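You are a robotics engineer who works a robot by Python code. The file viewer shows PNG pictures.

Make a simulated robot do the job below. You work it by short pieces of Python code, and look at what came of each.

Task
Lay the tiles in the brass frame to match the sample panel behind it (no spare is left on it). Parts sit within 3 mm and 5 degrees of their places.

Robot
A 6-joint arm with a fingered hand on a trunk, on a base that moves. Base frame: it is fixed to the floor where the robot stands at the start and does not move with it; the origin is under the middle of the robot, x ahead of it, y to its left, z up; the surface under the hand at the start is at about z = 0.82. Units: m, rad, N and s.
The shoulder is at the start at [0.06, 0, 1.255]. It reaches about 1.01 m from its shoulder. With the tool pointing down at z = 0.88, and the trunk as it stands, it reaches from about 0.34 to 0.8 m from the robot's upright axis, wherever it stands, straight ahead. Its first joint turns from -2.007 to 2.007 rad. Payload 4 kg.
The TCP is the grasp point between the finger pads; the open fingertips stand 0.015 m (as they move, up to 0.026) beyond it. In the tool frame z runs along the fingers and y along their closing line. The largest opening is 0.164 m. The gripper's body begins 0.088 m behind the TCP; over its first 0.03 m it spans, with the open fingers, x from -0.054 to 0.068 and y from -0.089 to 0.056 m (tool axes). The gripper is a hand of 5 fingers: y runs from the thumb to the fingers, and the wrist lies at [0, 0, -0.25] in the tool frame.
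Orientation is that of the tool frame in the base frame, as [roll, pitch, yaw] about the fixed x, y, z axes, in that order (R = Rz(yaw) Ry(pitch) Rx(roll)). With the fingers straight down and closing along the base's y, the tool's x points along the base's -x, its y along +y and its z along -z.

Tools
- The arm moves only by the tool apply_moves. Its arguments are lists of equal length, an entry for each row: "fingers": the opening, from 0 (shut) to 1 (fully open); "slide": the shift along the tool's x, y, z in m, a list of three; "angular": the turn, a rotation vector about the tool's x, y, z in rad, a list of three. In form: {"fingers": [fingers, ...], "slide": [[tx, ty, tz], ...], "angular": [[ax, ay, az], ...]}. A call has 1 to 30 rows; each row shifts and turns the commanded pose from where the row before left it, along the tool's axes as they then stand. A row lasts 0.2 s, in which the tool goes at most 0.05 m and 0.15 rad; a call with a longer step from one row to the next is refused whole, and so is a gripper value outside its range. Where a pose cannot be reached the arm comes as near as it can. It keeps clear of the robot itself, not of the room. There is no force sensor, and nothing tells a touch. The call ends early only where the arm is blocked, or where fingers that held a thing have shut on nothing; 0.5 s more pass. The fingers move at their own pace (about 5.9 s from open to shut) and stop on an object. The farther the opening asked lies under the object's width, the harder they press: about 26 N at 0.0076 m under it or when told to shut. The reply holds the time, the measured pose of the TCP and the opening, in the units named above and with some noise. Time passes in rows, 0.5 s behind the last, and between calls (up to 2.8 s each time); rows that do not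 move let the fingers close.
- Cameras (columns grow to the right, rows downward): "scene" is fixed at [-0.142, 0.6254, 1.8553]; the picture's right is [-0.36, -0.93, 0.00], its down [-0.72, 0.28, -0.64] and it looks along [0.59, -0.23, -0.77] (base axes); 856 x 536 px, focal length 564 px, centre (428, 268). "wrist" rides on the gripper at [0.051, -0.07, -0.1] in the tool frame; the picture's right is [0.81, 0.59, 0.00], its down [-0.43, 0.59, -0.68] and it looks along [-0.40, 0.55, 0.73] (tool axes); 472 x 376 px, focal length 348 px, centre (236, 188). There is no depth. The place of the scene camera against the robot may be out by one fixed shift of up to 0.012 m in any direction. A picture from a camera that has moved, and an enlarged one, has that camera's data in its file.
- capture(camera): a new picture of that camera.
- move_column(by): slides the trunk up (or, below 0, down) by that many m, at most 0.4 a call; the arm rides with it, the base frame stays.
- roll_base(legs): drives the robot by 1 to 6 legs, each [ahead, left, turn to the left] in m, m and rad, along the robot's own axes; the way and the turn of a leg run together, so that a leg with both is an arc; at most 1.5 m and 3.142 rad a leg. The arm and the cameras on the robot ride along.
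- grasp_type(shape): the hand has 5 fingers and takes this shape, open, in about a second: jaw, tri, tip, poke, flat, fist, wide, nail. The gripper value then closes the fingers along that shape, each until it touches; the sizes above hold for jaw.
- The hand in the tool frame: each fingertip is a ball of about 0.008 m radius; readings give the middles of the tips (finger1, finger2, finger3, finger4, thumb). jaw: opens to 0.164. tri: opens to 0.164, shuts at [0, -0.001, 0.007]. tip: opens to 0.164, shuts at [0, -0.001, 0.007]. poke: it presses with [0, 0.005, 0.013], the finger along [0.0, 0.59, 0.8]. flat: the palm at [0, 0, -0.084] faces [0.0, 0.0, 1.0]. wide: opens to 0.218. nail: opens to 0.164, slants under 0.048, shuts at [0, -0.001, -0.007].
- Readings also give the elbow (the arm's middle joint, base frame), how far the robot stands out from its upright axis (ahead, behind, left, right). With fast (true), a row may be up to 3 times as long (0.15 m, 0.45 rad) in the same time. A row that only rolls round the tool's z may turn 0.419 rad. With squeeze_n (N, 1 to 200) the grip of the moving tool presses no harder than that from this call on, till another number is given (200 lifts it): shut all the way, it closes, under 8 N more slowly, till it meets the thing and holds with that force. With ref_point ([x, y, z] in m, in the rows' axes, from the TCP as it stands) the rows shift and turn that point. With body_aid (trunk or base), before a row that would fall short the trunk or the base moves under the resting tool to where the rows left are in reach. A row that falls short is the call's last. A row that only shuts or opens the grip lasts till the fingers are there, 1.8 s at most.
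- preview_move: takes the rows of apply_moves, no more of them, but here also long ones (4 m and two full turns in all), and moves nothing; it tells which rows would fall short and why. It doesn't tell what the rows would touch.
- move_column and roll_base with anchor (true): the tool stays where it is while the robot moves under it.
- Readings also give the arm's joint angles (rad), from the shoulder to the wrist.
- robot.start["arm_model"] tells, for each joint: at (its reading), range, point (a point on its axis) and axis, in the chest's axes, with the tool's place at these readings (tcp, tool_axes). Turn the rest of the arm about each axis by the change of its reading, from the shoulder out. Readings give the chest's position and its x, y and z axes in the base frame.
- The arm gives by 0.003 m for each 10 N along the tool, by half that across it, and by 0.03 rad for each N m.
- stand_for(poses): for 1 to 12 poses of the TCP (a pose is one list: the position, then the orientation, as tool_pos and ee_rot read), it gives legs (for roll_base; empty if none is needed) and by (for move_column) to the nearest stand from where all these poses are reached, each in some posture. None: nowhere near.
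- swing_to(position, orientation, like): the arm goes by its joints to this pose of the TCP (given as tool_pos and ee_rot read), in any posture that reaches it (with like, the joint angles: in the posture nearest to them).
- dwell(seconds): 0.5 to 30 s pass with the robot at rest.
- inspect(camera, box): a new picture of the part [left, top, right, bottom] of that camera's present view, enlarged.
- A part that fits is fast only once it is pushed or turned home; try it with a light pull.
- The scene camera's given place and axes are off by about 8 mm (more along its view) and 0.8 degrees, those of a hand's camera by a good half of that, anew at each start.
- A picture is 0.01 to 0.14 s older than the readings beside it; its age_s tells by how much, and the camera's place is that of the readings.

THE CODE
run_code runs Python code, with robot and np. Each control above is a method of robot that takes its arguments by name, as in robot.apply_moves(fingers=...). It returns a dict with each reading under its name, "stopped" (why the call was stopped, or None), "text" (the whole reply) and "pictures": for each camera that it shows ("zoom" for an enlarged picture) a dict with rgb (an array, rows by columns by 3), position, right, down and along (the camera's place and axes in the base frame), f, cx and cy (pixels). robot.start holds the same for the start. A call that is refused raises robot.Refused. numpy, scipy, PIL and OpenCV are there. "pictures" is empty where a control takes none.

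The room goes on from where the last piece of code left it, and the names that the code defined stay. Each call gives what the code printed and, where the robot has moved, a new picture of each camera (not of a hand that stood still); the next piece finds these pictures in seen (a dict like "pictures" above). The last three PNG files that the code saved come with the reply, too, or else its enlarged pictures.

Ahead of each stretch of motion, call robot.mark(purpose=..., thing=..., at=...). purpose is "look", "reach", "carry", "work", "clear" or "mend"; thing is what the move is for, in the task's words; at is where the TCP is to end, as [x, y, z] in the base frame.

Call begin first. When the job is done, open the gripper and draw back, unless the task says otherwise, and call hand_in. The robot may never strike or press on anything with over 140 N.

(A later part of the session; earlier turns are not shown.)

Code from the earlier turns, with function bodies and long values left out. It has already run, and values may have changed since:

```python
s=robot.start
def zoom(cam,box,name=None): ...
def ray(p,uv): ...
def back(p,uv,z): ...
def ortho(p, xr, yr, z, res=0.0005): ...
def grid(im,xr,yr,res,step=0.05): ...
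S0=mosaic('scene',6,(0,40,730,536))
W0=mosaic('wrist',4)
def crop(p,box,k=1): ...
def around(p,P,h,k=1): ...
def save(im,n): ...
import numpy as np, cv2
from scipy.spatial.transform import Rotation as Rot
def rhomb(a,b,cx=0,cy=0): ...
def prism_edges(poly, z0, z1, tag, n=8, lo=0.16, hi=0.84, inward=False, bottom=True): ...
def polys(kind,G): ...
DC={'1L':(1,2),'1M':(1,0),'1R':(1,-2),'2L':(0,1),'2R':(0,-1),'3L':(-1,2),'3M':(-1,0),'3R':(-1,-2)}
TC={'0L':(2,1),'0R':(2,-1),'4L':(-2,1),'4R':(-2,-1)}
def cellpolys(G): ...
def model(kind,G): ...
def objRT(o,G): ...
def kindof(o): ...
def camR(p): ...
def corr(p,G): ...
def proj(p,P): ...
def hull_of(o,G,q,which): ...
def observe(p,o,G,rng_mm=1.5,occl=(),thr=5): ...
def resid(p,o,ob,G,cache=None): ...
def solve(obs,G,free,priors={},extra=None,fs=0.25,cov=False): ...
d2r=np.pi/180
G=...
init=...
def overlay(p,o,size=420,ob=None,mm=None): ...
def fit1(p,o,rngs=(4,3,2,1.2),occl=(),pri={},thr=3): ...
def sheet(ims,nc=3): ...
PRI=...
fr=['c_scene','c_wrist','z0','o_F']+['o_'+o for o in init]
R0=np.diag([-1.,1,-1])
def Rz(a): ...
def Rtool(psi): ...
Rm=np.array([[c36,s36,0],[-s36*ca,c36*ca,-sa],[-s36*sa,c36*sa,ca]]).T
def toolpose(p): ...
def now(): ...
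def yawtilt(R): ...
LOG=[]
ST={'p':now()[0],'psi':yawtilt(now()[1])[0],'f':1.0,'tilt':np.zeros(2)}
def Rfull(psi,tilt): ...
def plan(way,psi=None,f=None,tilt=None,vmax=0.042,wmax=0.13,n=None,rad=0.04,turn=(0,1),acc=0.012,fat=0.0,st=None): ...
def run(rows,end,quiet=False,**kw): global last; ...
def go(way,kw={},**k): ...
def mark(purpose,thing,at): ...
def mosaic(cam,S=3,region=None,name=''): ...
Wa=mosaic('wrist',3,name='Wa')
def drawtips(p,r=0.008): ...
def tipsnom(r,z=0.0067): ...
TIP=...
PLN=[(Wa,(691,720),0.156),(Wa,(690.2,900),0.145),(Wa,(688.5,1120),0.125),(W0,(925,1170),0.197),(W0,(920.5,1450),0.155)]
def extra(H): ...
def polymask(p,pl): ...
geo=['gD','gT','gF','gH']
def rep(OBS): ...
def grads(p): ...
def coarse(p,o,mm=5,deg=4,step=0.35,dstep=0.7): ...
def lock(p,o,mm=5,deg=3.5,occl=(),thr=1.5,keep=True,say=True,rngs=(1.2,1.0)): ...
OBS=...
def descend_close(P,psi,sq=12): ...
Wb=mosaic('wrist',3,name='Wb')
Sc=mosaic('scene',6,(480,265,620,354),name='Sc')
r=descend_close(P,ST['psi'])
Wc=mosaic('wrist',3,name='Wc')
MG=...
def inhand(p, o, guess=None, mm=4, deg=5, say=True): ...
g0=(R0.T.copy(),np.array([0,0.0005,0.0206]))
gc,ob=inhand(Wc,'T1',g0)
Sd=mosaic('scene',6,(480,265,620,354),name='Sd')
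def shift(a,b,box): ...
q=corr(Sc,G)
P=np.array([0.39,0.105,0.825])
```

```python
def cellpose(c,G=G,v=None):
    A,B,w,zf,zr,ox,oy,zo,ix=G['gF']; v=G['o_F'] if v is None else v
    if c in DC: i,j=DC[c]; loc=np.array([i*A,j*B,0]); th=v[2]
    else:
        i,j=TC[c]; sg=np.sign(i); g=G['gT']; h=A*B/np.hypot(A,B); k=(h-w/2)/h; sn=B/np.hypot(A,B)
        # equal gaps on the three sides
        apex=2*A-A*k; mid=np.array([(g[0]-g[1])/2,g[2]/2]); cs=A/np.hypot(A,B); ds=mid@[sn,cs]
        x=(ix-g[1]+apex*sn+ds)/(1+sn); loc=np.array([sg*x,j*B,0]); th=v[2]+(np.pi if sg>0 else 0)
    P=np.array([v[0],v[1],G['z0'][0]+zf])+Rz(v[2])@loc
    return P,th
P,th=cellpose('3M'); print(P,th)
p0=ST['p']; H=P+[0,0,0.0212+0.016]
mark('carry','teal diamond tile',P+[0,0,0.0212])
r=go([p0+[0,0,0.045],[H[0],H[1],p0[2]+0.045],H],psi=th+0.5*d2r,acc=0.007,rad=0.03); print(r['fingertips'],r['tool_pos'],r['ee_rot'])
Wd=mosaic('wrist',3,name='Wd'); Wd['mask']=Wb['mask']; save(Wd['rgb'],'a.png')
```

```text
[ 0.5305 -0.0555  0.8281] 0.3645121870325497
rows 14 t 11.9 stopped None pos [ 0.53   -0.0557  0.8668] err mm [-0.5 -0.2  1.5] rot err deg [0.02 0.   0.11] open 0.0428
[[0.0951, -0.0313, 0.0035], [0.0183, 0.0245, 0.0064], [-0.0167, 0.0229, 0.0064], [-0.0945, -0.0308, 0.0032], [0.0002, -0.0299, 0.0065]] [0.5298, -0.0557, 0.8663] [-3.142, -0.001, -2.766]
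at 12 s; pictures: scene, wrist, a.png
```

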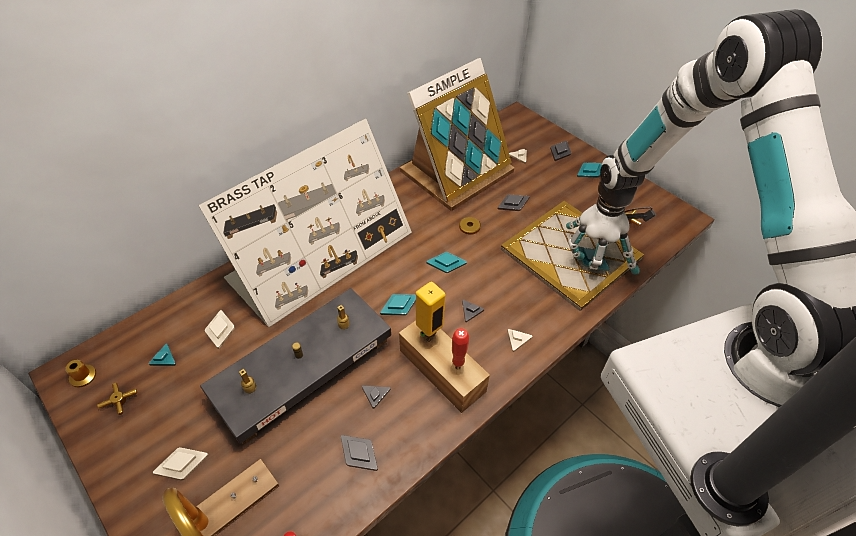

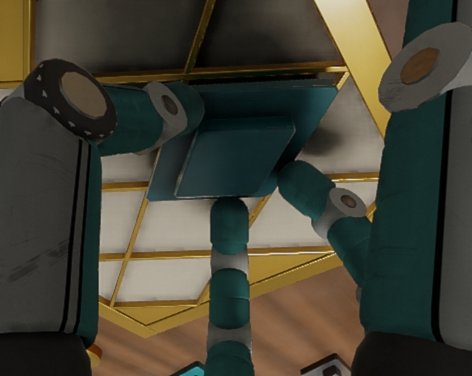

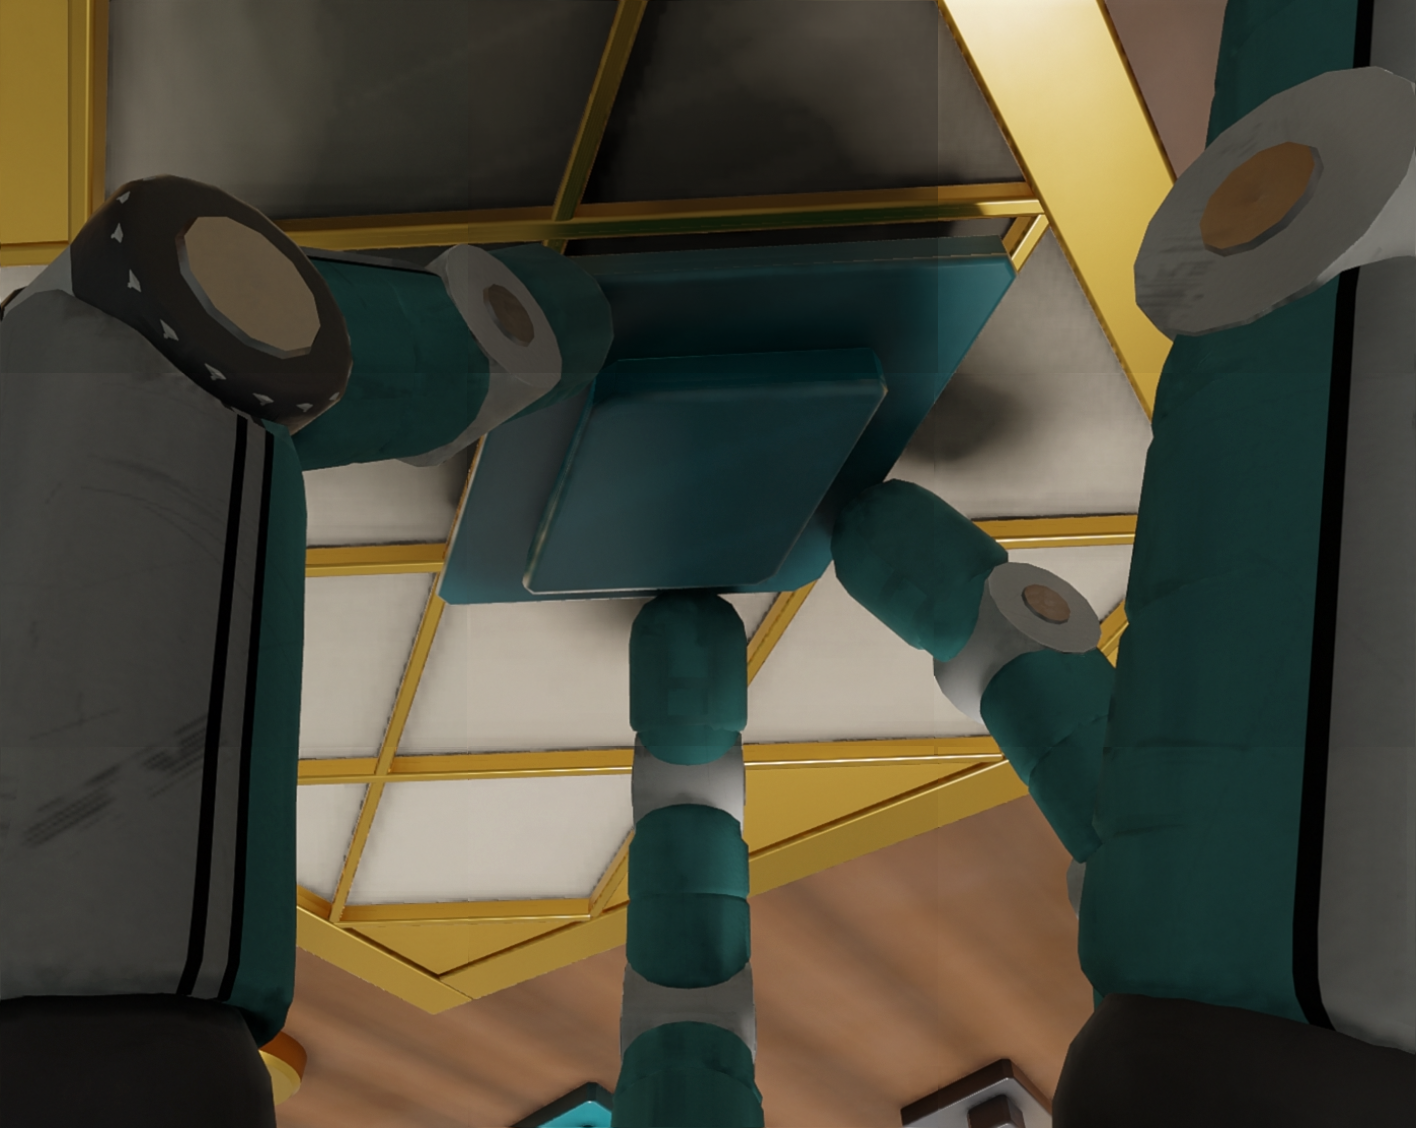

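```python
Se=mosaic('scene',6,(520,215,660,304),name='Se'); Sf=mosaic('scene',6,(480,130,620,219),name='Sf')
def extra(H):
    out=[]; cc={}
    def cq(p):
        if id(p) not in cc: cc[id(p)]=corr({**p,'name':''},H)
        return cc[id(p)]
    for p,t,uv,sg in TIP:
        q=cq(p); T,R=p['tool']; P=T+R@t
        out+=list((proj(q,P)-uv)*((P-q['position'])@q['along'])/q['f']*1e3/sg)
    for p,uv,d in PLN:
        q=cq(p); T,R=p['tool']; P=q['position']+ray(q,uv)*d
        out.append((R.T@(P-T))@Rm[:,0]*1e3/0.25)
    return np.array(out)
def addview(p):
    G['v_'+p['name']]=np.zeros(6); PRI['v_'+p['name']]=(np.zeros(6),np.array([.0007]*3+[.002]*3))
for p in (W0,Wa,Wd): addview(p)
gd,obh=inhand(Wd,'T1',gc)
oF=lock(Wd,'F',occl=['T1h'],rngs=(2,1.5,1))
oS=lock(Se,'T1h',mm=2,deg=1.4)
OBS2=OBS+[oF,(Wd,'T1h',obh),oS]
fr2=fr+geo+['v_W0','v_Wa','v_Wd','o_T1h']
solve(OBS2,G,fr2,PRI,extra,fs=1)
OBS2=OBS+[(p,o,observe(p,o,G,1.0,['T1h'],thr=1.2)) for p,o,_ in OBS2[-3:]]
sd=solve(OBS2,G,fr2,PRI,extra,cov=True)
for k in ('c_wrist','c_scene','z0','o_T1h','o_F','gD','gT','gH','gF','v_W0','v_Wa','v_Wd'): print(k,G[k],sd[k].round(2))
rep(OBS2); print(extra(G).round(1))
print(cellpose('3M'))
save(overlay(Wd,'F',1200,OBS2[-3][2],150),'a.png'); save(sheet([overlay(p,o,600,ob) for p,o,ob in OBS2[-2:]],2),'b.png'); save(Sf['rgb'],'c.png')
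```

```text
in hand T1 55 0.13 T mm [ 0.18 -0.28 22.08] rot [-0.95 -0.36 -0.54] world [ 0.5299 -0.056   0.3656  0.8448 -0.0162 -0.0064]
Wd F 65 0.286 shift [-0.88  5.92  0.07]
Se T1h 71 0.211 shift [ 0.52 -0.41  0.23  0.42  0.35  0.07]
c_wrist [ 0.0019  0.0012 -0.0006  0.0064  0.0038  0.001 ] [0.45 0.46 0.82 1.71 2.37 2.2 ]
c_scene [ 0.0031 -0.0003 -0.0012  0.0049  0.0003 -0.0141] [2.66 1.49 3.85 1.04 2.1  2.15]
z0 [0.8209] [0.89]
o_T1h [ 0.5301 -0.0562  0.3663  0.8449 -0.0109 -0.0042] [0.65 0.63 4.56 0.74 6.47 3.81]
o_F [ 0.5792 -0.0332  0.365 ] [0.67 0.65 2.74]
gD [0.0503 0.0323 0.0293 0.0194] [0.2  0.13 0.25 0.15]
gT [0.0278 0.0203 0.0307 0.015  0.0097] [0.27 0.14 0.18 0.24 0.18]
gH [0.006  0.0097] [0.1  0.09]
gF [0.0549 0.0349 0.0028 0.0107 0.0148 0.1236 0.1185 0.0158 0.1083] [0.17 0.11 0.17 0.88 0.88 0.47 0.6  0.98 0.34]
v_W0 [-0.0001 -0.0001  0.0005  0.0006 -0.0001 -0.0009] [0.56 0.58 0.49 1.52 1.43 1.32]
v_Wa [ 0.0003  0.0002 -0.0006 -0.0003  0.0001  0.0008] [0.5  0.53 0.5  1.6  1.49 1.39]
v_Wd [-0.0003 -0.0001 -0.0002  0.     -0.0001  0.0007] [0.57 0.6  0.52 1.63 1.57 1.43]
S0/T1:78:0.08 S0/T2:96:0.08 S0/T3:86:0.08 S0/W1:64:0.11 S0/W2:73:0.10 S0/G2:71:0.40 S0/w1:61:0.12 S0/g2:57:0.21 S0/g1:72:0.14 S0/F:216:0.03 W0/T2:74:0.08 W0/T3:64:0.08 W0/g1:70:0.14 W0/w1:41:0.13 Wa/T1:58:0.10 Wa/w1:21:0.05 Wa/g1:11:0.05 Wa/T2:24:0.10 Wd/F:74:0.04 Wd/T1h:53:0.12 Se/T1h:68:0.23
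[ 0.1 -0.4 -1.2  0.8  0.3  0.1  0.  -0.4  1.  -0.2  0.  -0.7 -0.9  0.8  0.3 -0.6  0.   0.   0.2 -0.1 -0.6]
(array([ 0.528 , -0.0528,  0.8315]), np.float64(0.3649820240233679))
at 12 s; pictures: a.png, b.png, c.png
```

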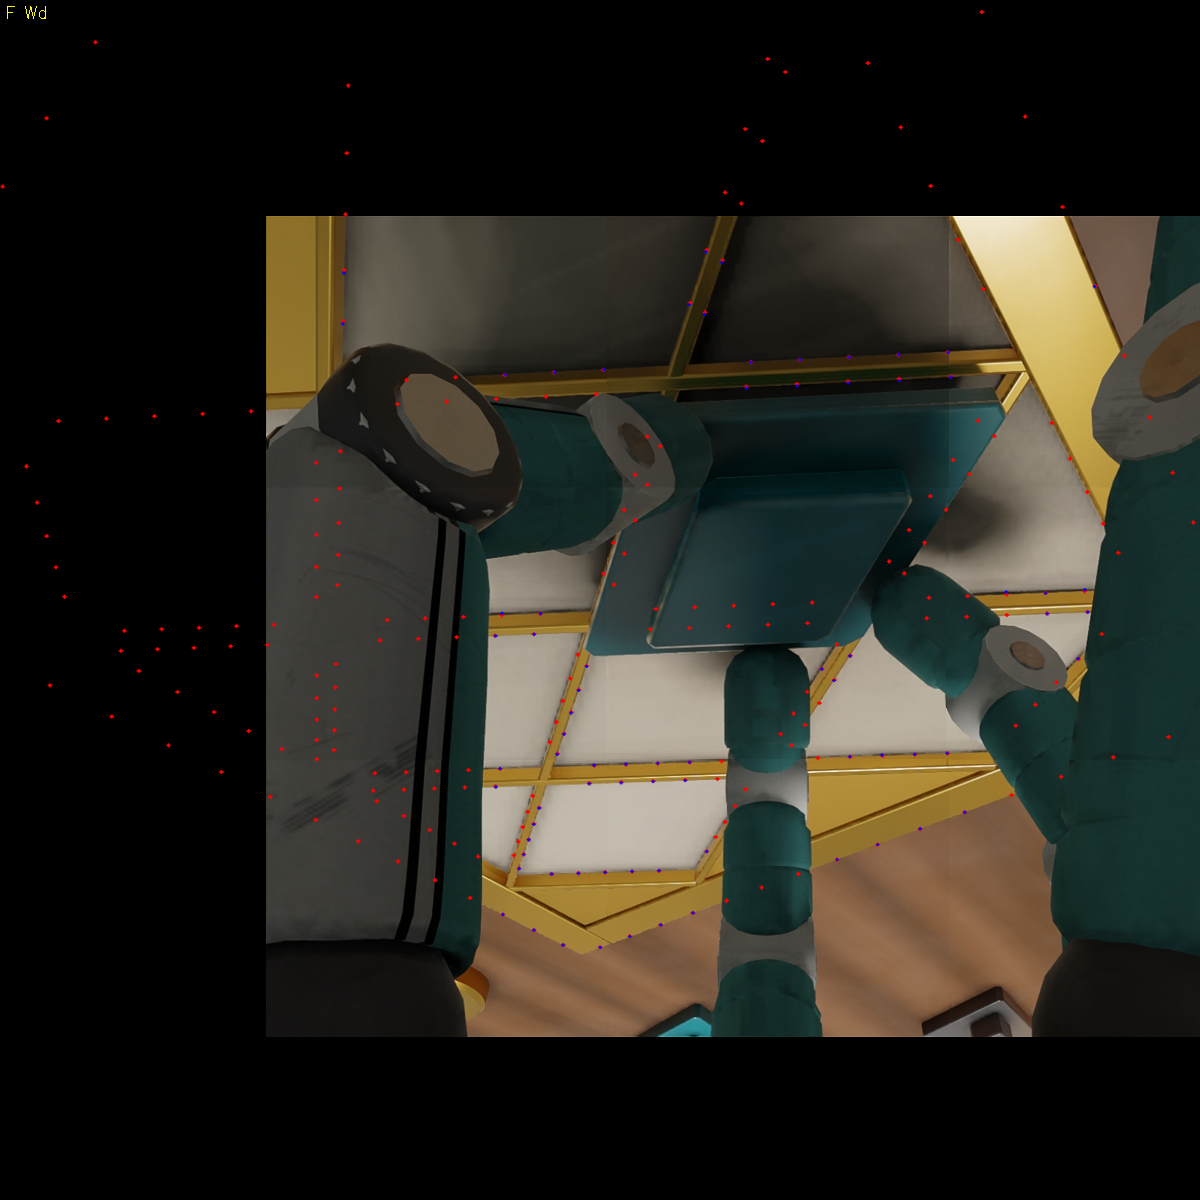

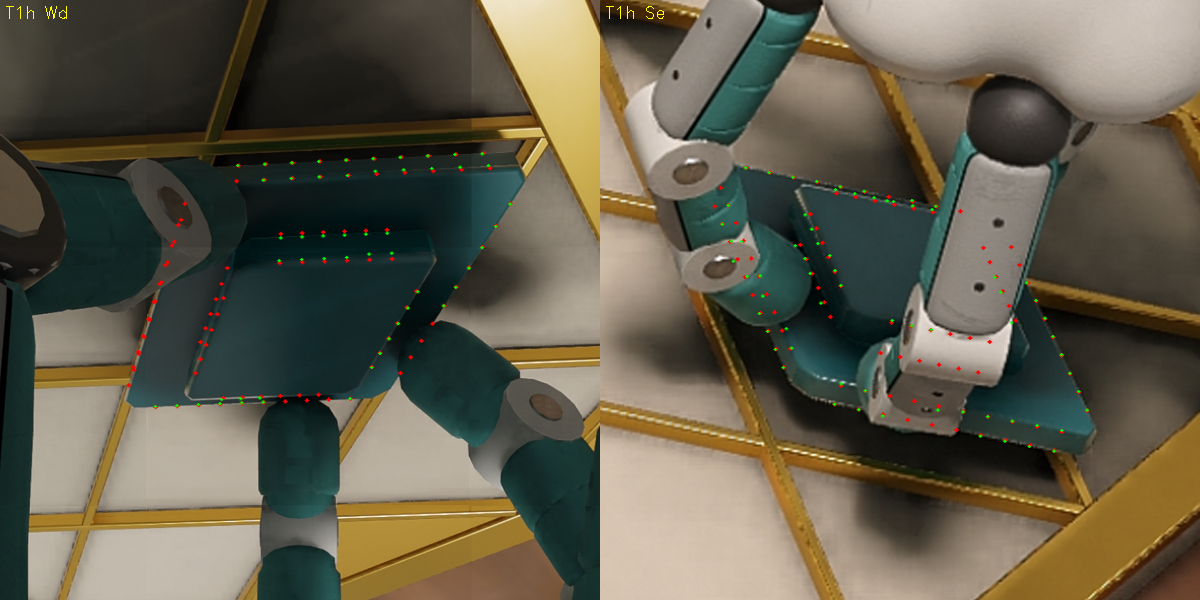

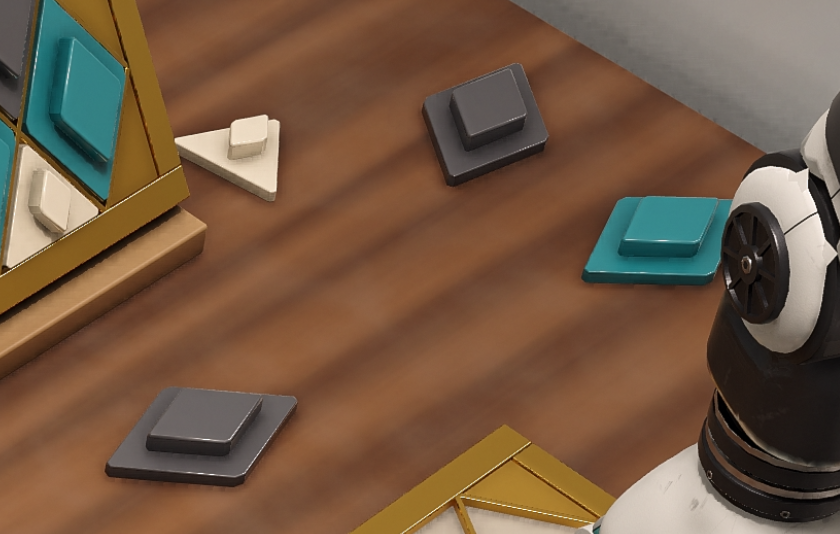

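```python
P,th=cellpose('3M'); v=G['o_T1h']; d=P-np.array([v[0],v[1],v[3]]); print(d)
G['o_T1a']=G['o_T1h'].copy(); OBS3=OBS+[OBS2[-3],(Wd,'T1a',OBS2[-2][2]),(Se,'T1a',OBS2[-1][2])]
mark('carry','teal diamond tile',ST['p']+d)
r=go([ST['p']+d+[0,0,0.006]],psi=ST['psi']+th-v[2],acc=0.004); print(r['tool_pos'])
We=mosaic('wrist',3,name='We'); We['mask']=Wb['mask']; addview(We); Sg=mosaic('scene',6,(520,215,660,304),name='Sg')
ge,obh=inhand(We,'T1',gd,mm=1.5,deg=1.4)
oF=lock(We,'F',mm=3,deg=1.4,occl=['T1h'],rngs=(2,1.5,1)); oS=lock(Sg,'T1h',mm=2,deg=1.4)
new=[oF,(We,'T1h',obh),oS]; fr3=fr2+['v_We','o_T1a']
solve(OBS3+new,G,fr3,PRI,extra,fs=1)
new=[(p,o,observe(p,o,G,1.0,['T1h'],thr=1.2)) for p,o,_ in new]
sd=solve(OBS3+new,G,fr3,PRI,extra,cov=True)
for k in ('c_wrist','c_scene','z0','o_T1a','o_T1h','o_F','gD','gF','v_Wd','v_We'): print(k,G[k],sd[k].round(2))
rep(new); print(cellpose('3M'))
save(We['rgb'],'a.png')
```

```text
[-0.0021  0.0034 -0.0134]
rows 3 t 12.8 stopped None pos [ 0.527  -0.0536  0.8591] err mm [-1.4 -1.6  1.2] rot err deg [0.03 0.01 0.09] open 0.0428
[0.5282, -0.052, 0.858]
in hand T1 55 0.135 T mm [ 0.8  -0.9  21.25] rot [-0.9  -0.7  -0.61] world [ 0.5266 -0.0547  0.3628  0.8379 -0.0152 -0.0123]
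We F 53 0.111 shift [-0.9  -0.77 -0.11]
Sg T1h 68 0.291 shift [0.51 2.81 0.57 0.66 0.64 0.47]
c_wrist [ 0.002   0.0012 -0.0006  0.0063  0.0033  0.0018] [0.43 0.43 0.81 1.51 2.27 2.08]
c_scene [ 0.0025 -0.0009 -0.0022  0.0046  0.0007 -0.0128] [2.48 1.47 3.78 1.02 1.94 2.03]
z0 [0.8205] [0.87]
o_T1a [ 0.5298 -0.0562  0.3646  0.8449 -0.0106 -0.0034] [0.55 0.56 4.46 0.64 6.38 3.77]
o_T1h [ 0.5274 -0.0532  0.3699  0.8369 -0.0017 -0.0062] [0.55 0.56 5.03 0.65 6.54 4.13]
o_F [ 0.5789 -0.0333  0.3636] [0.56 0.58 2.6 ]
gD [0.0504 0.0323 0.0296 0.0194] [0.2  0.12 0.24 0.15]
gF [0.0549 0.0349 0.0027 0.011  0.0152 0.1236 0.1185 0.0162 0.1084] [0.16 0.1  0.15 0.81 0.81 0.43 0.52 0.87 0.33]
v_Wd [ 0.     -0.0002 -0.0004  0.0001 -0.0004  0.001 ] [0.48 0.49 0.44 1.49 1.5  1.35]
v_We [-0.0006  0.0005  0.0003 -0.0005  0.0003 -0.0003] [0.48 0.48 0.45 1.51 1.59 1.43]
We/F:53:0.05 We/T1h:52:0.20 Sg/T1h:72:0.32
(array([ 0.5276, -0.0528,  0.8315]), np.float64(0.3635697618832838))
at 13 s; pictures: scene, wrist, a.png
```

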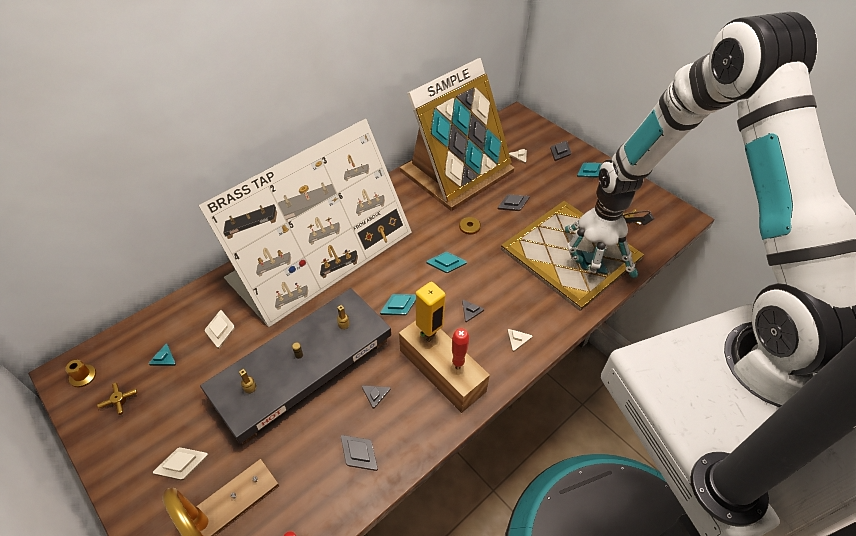

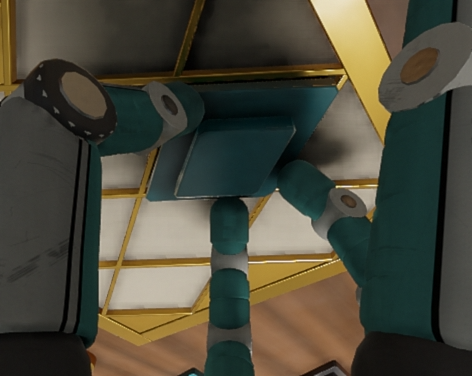

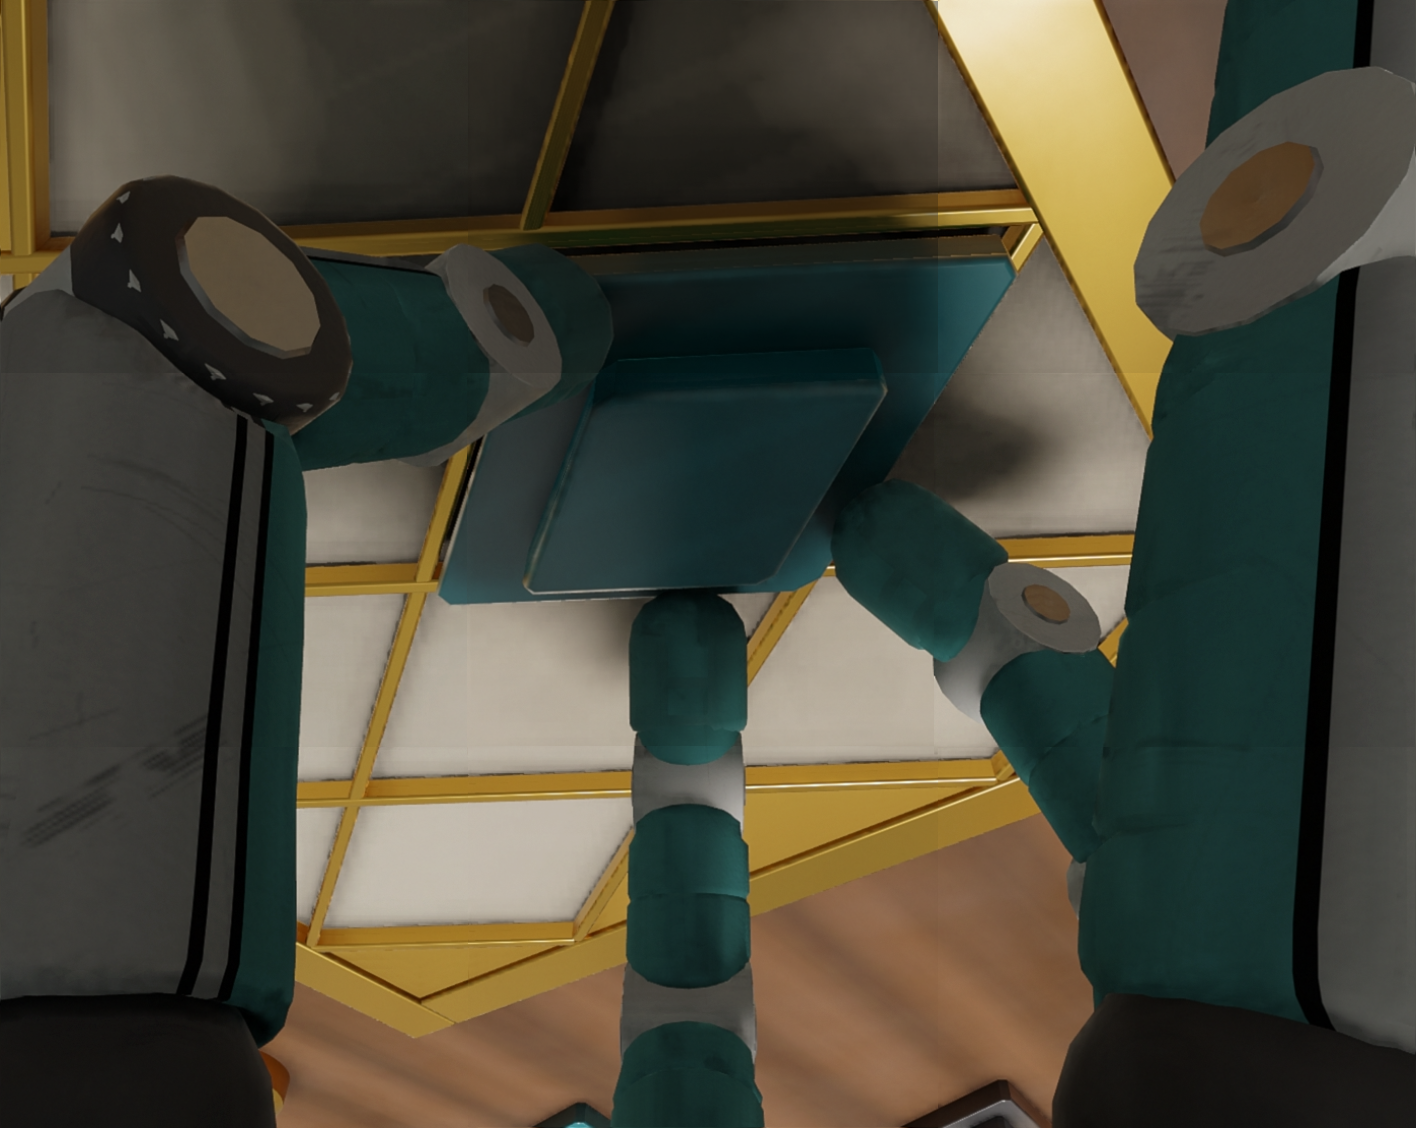

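```python
G['o_T1b']=G['o_T1h'].copy(); OBS3+= [new[0],(We,'T1b',new[1][2]),(Sg,'T1b',new[2][2])]
P=ST['p']+[0.0002,0.0003,-0.0056]
mark('carry','teal diamond tile',P)
r=go([P],acc=0.003); print(r['tool_pos'],r['fingertips'])
Wf=mosaic('wrist',3,name='Wf'); Wf['mask']=Wb['mask']; addview(Wf); Sh=mosaic('scene',6,(520,215,660,304),name='Sh')
def lockview(p,objs,occl=(),rngs=(2.5,1.5,1.0)):
    for r in rngs:
        ob=[(p,o,observe(p,o,G,r,occl,thr=2)) for o in objs]; solve(ob,G,['v_'+p['name']],PRI,fs=max(.25,r/3))
    rep(ob); return ob
gf,obh=inhand(Wf,'T1',gd,mm=0.01,deg=0.01)
lockview(Wf,['F'],['T1h'])
gf,obh=inhand(Wf,'T1',gd,mm=1.5,deg=0.01)
oS=lock(Sh,'T1h',mm=2,deg=0.01)
solve([(Wf,'T1h',obh),oS],G,['o_T1h']); print(G['o_T1h'],cellpose('3M'),G['v_Wf'])
save(np.hstack([Wf['rgb'][150:684,350:1100],Sh['rgb'][:,150:750]]),'a.png')
```

```text
rows 2 t 13.6 stopped None pos [ 0.5265 -0.0533  0.8538] err mm [-2.1 -1.6  1.4] rot err deg [-0.01 -0.01  0.16] open 0.043
[0.5279, -0.0518, 0.8535] [[0.0951, -0.0313, 0.0035], [0.0183, 0.0245, 0.0064], [-0.0167, 0.0229, 0.0064], [-0.0945, -0.0308, 0.0032], [0.0002, -0.0299, 0.0065]]
in hand T1 43 0.053 T mm [ 0.61 -0.53 21.43] rot [-0.29 -0.61 -0.74] world [ 0.5262 -0.0541  0.3619  0.8324 -0.0052 -0.0108]
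Wf/F:52:0.08
in hand T1 55 0.083 T mm [-1.56  0.53 22.15] rot [-0.74 -0.24 -1.04] world [ 0.5278 -0.0523  0.3566  0.8316 -0.0131 -0.0043]
Sh T1h 53 0.156 shift [-0.31 -0.34  0.18  0.28  0.8   0.7 ]
[ 0.5277 -0.0525  0.3646  0.832  -0.0025  0.0078] (array([ 0.5276, -0.0528,  0.8315]), np.float64(0.3635697618832838)) [-0.0008  0.0007  0.0002 -0.0003 -0.0011  0.0003]
at 14 s; pictures: scene, wrist, a.png
```

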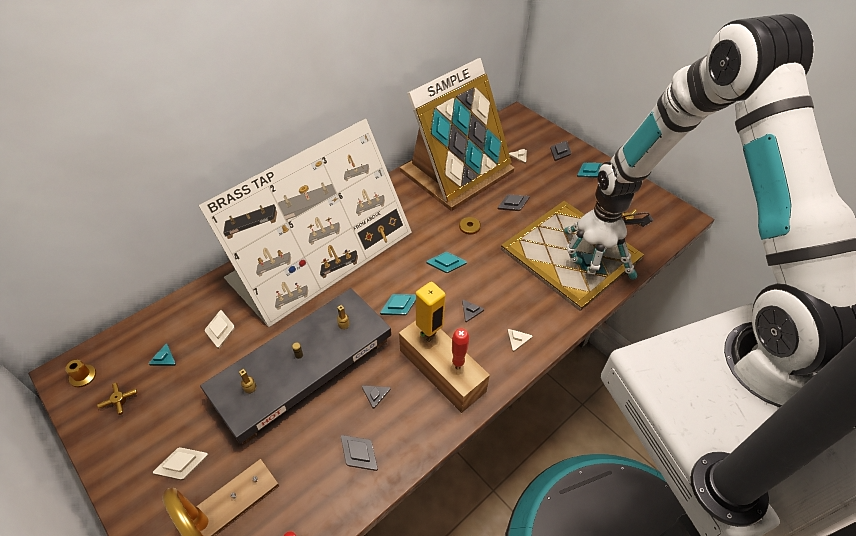

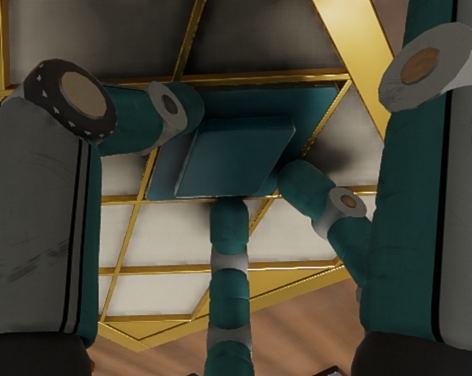

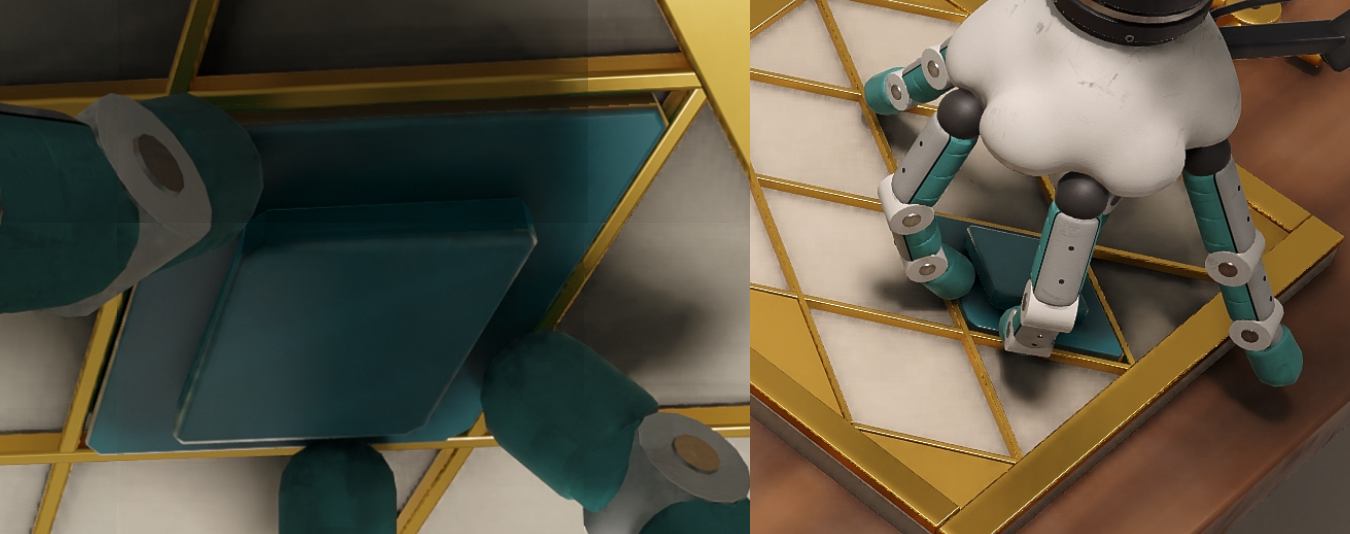

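```python
z0=G['z0'][0]; q=corr(Sf,G)
for o,pts in {'G1':[(107,468),(297,399)],'G3':[(450,178),(520,65)],'T4':[(584,274),(748,200)]}.items():
    a_,b_=back(q,pts,z0+0.006); d=b_-a_; G['o_'+o]=np.array([*((a_+b_)/2)[:2],np.arctan2(d[1],d[0])]); lock(Sf,o,keep=False); print(o,G['o_'+o][:2],G['o_'+o][2]/d2r)
V=back(q,[(174,138),(279,120),(274,194)],z0+0.006); print(V,[np.linalg.norm(V[i]-V[i-1]) for i in range(3)]); print(back(q,[(229,147),(267,116),(236,120),(262,143)],z0+0.016))
d=V[1]-(V[0]+V[2])/2; d/=np.linalg.norm(d); G['o_w2']=np.array([*((V[0]+V[2])/2+d*0.0195)[:2],np.arctan2(d[1],d[0])]); lock(Sf,'w2',keep=False); print(G['o_w2'])
save(sheet([overlay(Sf,o,350) for o in ('G1','G3','T4','w2')],4),'a.png')
sc=corr({**s['pictures']['scene'],'cam':'scene'},G)
def height(uv_top,P):
    zs=np.linspace(0.8,1.3,1000); U=proj(sc,np.c_[np.full(1000,P[0]),np.full(1000,P[1]),zs]); e=np.linalg.norm(U-uv_top,axis=1); return zs[e.argmin()],e.min()
b0=back(sc,[400,350],z0); print('block corner',b0,height([399,332],b0))
save(crop(S0,[370*6,265*6,510*6,420*6])['rgb'],'b.png')
save(crop(S0,[130*6,400*6,320*6,536*6])['rgb'],'c.png')
for o in init: print(o,G['o_'+o][:2],G['o_'+o][2]/d2r)
```

```text
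Sf G1 88 0.113 shift [ 1.37 -0.62 -0.5 ]
G1 [0.787  0.0196] -84.42414713933559
Sf G3 96 0.148 shift [ 1.62 -0.96  0.87]
G3 [ 0.935  -0.2045] -48.369286432223895
Sf T4 56 0.118 shift [ 1.14  0.1  -0.62]
T4 [ 0.8306 -0.2408] -79.69174014674427
[[ 0.9731 -0.057   0.8265]
 [ 0.9679 -0.1104  0.8265]
 [ 0.9197 -0.0831  0.8265]] [np.float64(0.05936462811399678), np.float64(0.05360120762411285), np.float64(0.055369463767879726)]
[[ 0.9473 -0.0719  0.8365]
 [ 0.9618 -0.0993  0.8365]
 [ 0.9642 -0.084   0.8365]
 [ 0.9446 -0.0879  0.8365]]
Sf w2 50 0.151 shift [0.45 0.38 0.51]
[ 0.956  -0.0869 -1.0718]
block corner [0.4669 0.4464 0.8205] (np.float64(0.8900900900900901), np.float64(0.01218620797135838))
T1 [0.4369 0.1163] 12.413241558380124
T2 [0.6568 0.2629] 68.81877988238841
T3 [0.5781 0.4097] 100.25353011194444
W1 [0.6517 0.7972] -11.11449861502637
W2 [0.3761 0.9035] 90.66942902028778
G2 [0.2805 0.5906] 27.809822418258534
w1 [0.4061 0.2011] 18.56235816145003
g2 [0.3811 0.5286] 155.14547850823993
g1 [0.5057 0.2605] -105.75073060310758
at 14 s; pictures: a.png, b.png, c.png
```

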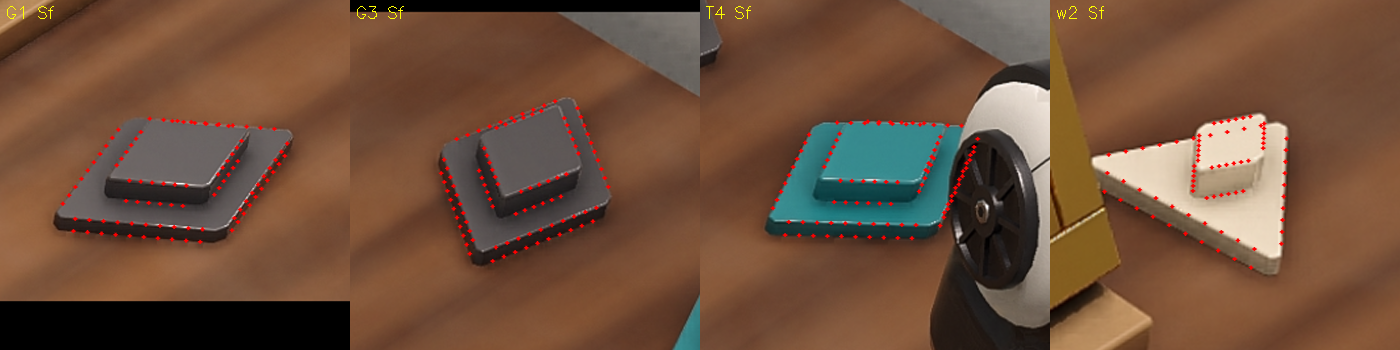

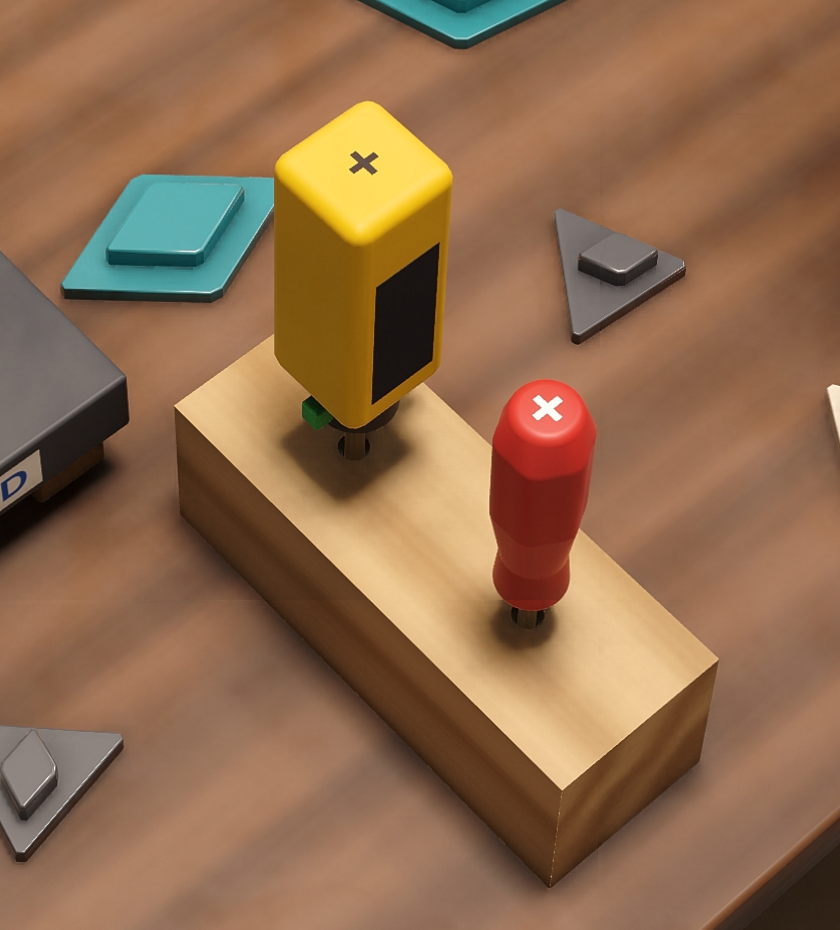

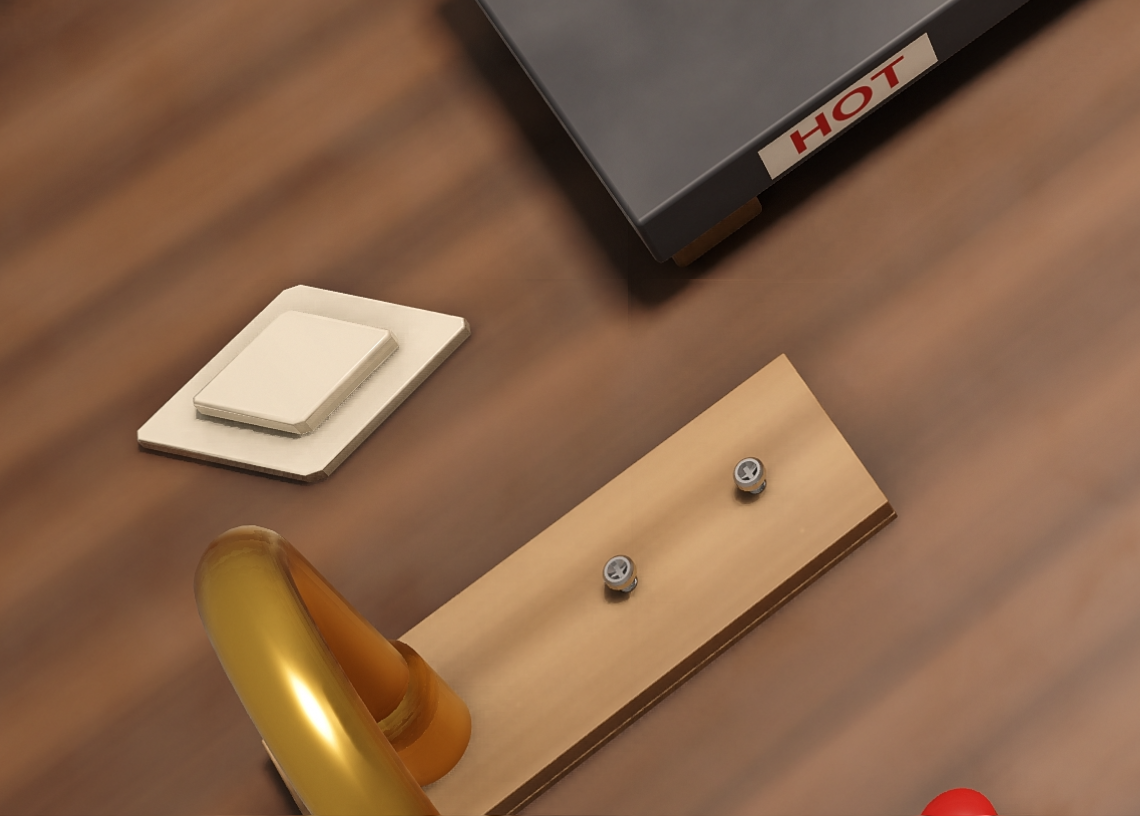

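```python
ims=[]
for p,o in [(S0,k) for k in init]+[(Sf,k) for k in ('G1','G3','T4','w2')]:
    H={k:v.copy() for k,v in G.items()}; g='gD' if o[0].isupper() else 'gT'
    for r_ in (2.5,2,1.2):
        ob=observe(p,o,H,r_,thr=1.5); solve([(p,o,ob)],H,[g,'o_'+o],{g:(G[g],np.full(len(G[g]),0.003))},fs=0.4)
    print(o,(H[g]*1e3).round(1),np.median(abs(resid(p,o,ob,H))).round(2))
    if o in('G2','g2'): ims.append(overlay(p,o,600,ob))
save(sheet(ims,2),'a.png')
TH=G['o_F'][2]; 
def uvz(P): return np.asarray(P)@Rz(TH)
cb=corr(crop(S0,[370*6,265*6,510*6,420*6]),G)
print('block',uvz(back(cb,[(175,406),(563,790),(718,660)],0.890)))
for hole,top in (((353,446),(363,162)),((528,616),(547,408))):
    P=back(cb,hole,0.890); print('driver',P,uvz(P),height(np.array(top)/6+[370,265],P))
# slab: triangulate its near right top corner
def tri(pp):
    A=np.zeros((3,3)); b=np.zeros(3)
    for q,uv in pp:
        d=ray(q,uv); d/=np.linalg.norm(d); M=np.eye(3)-np.outer(d,d); A+=M; b+=M@q['position']
    return np.linalg.solve(A,b)
w0=corr(W0,G)
P=tri([(cb,(126,377)),(w0,(1402,884))]); print('slab',P,uvz(P)); print(uvz(back(sc,[(201,386),(235,436),(350,287)],P[2])))
P=tri([(sc,(340,306)),(w0,(1440,1188))]); print('stem',uvz(P),uvz(back(sc,[(243,371)],P[2])))
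print('card',uvz(back(sc,[(268,326),(411,231),(224,277)],z0)),uvz(back(w0,[(545,868),(1329,1163),(402,1100)],z0)))
for z in (1.0,1.05,1.1,1.15): print(z,'cardtop',uvz(back(sc,[(198,205),(365,119)],z)).ravel(),'sampletop',uvz(back(sc,[(408,92),(481,57)],z)).ravel())
print('samplebase',uvz(back(sc,[(452,209),(514,172),(400,170)],z0)))
print('table',uvz(back(sc,[(713,220),(517,101),(29,373),(365,534)],z0)))
cc_=corr(crop(S0,[130*6,400*6,320*6,536*6]),G)
print('holder',uvz(back(cc_,[(897,516)],z0)),height(np.array([889,502])/6+[130,400],back(cc_,(897,516),z0)),uvz(back(cc_,[(783,353),(425,735),(750,485)],z0+0.02)))
for z in (0.95,1.0,1.05): print('spout',uvz(back(cc_,[(245,570),(310,710)],z)).ravel())
for o in list(init)+['G1','G3','T4','w2','F']: print(o,uvz([*G['o_'+o][:2],0])[:2],round((G['o_'+o][2]-TH)/d2r,1))
```

```text
T1 [49.7 32.1 28.6 19.2] 0.15
T2 [50.4 32.3 29.  19.1] 0.11
T3 [50.4 32.3 29.2 19. ] 0.11
W1 [50.5 32.5 29.6 19.3] 0.09
W2 [50.5 32.4 29.6 19.4] 0.09
G2 [49.9 31.9 28.8 18.5] 0.09
w1 [27.8 20.6 30.9 15.2 10. ] 0.04
g2 [27.7 21.4 31.3 14.8  9.7] 0.18
g1 [27.8 20.3 30.7 14.9  9.5] 0.11
G1 [50.6 32.3 29.6 19.3] 0.14
G3 [50.8 32.4 30.  19.1] 0.12
T4 [50.8 32.6 29.2 19.7] 0.08
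w2 [28.3 20.5 31.1 15.4 10.1] 0.05
block [[0.5934 0.252  0.89  ]
 [0.404  0.2518 0.89  ]
 [0.404  0.1828 0.89  ]]
driver [0.4291 0.3957 0.89  ] [0.5417 0.2172 0.89  ] (np.float64(1.0477477477477477), np.float64(0.7139710679625109))
driver [0.3487 0.3655 0.89  ] [0.4559 0.2176 0.89  ] (np.float64(1.0127127127127127), np.float64(0.34871893434253404))
slab [0.4889 0.4566 0.8796] [0.6194 0.2529 0.8796]
[[0.7556 0.6099 0.8796]
 [0.6239 0.611  0.8796]
 [0.7612 0.2529 0.8796]]
stem [0.6904 0.3216 0.9422] [[0.6902 0.5398 0.9422]]
card [[0.833  0.4297 0.8205]
 [0.8448 0.0075 0.8205]
 [1.0203 0.4345 0.8205]] [[0.8411 0.0126 0.8205]
 [0.8304 0.4362 0.8205]
 [1.0336 0.0179 0.8205]]
1.0 cardtop [ 1.0757  0.4131  1.      1.0858 -0.0488  1.    ] sampletop [ 1.1061 -0.2083  1.      1.1036 -0.4804  1.    ]
1.05 cardtop [ 1.018   0.426   1.05    1.0276 -0.0091  1.05  ] sampletop [ 1.0467 -0.1592  1.05    1.0444 -0.4154  1.05  ]
1.1 cardtop [0.9604 0.4389 1.1    0.9694 0.0307 1.1   ] sampletop [ 0.9873 -0.1101  1.1     0.9851 -0.3505  1.1   ]
1.15 cardtop [0.9028 0.4517 1.15   0.9112 0.0705 1.15  ] sampletop [ 0.9279 -0.061   1.15    0.9259 -0.2855  1.15  ]
samplebase [[ 0.8345 -0.1246  0.8205]
 [ 0.8281 -0.3553  0.8205]
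 [ 1.0428 -0.1211  0.8205]]
table [[ 0.3616 -0.606   0.8205]
 [ 1.0552 -0.6138  0.8205]
 [ 1.0553  0.8589  0.8205]
 [ 0.3532  0.5304  0.8205]]
holder [[0.5193 0.5966 0.8205]] (np.float64(0.8335335335335335), np.float64(0.06723147755712036)) [[0.5757 0.597  0.8405]
 [0.5468 0.7301 0.8405]
 [0.5475 0.625  0.8405]]
spout [0.5654 0.7356 0.95   0.5221 0.7387 0.95  ]
spout [0.5391 0.7299 1.     0.4981 0.7329 1.    ]
spout [0.5128 0.7243 1.05   0.4742 0.7271 1.05  ]
T1 [ 0.4497 -0.0467] -8.4
T2 [0.7073 0.0122] 48.0
T3 [0.686  0.1774] 79.4
W1 [0.8926 0.5133] -31.9
W2 [0.6728 0.7107] 69.8
G2 [0.4722 0.4522] 7.0
w1 [0.4511 0.0436] -2.3
g2 [0.5442 0.3585] 134.3
g1 [0.5653 0.0636] -126.6
G1 [ 0.7425 -0.2615] -105.3
G3 [ 0.8011 -0.5236] -69.2
T4 [ 0.6907 -0.5204] -100.5
w2 [ 0.8626 -0.4212] -82.2
F [ 0.5292 -0.237 ] 0.0
at 14 s; pictures: a.png
```

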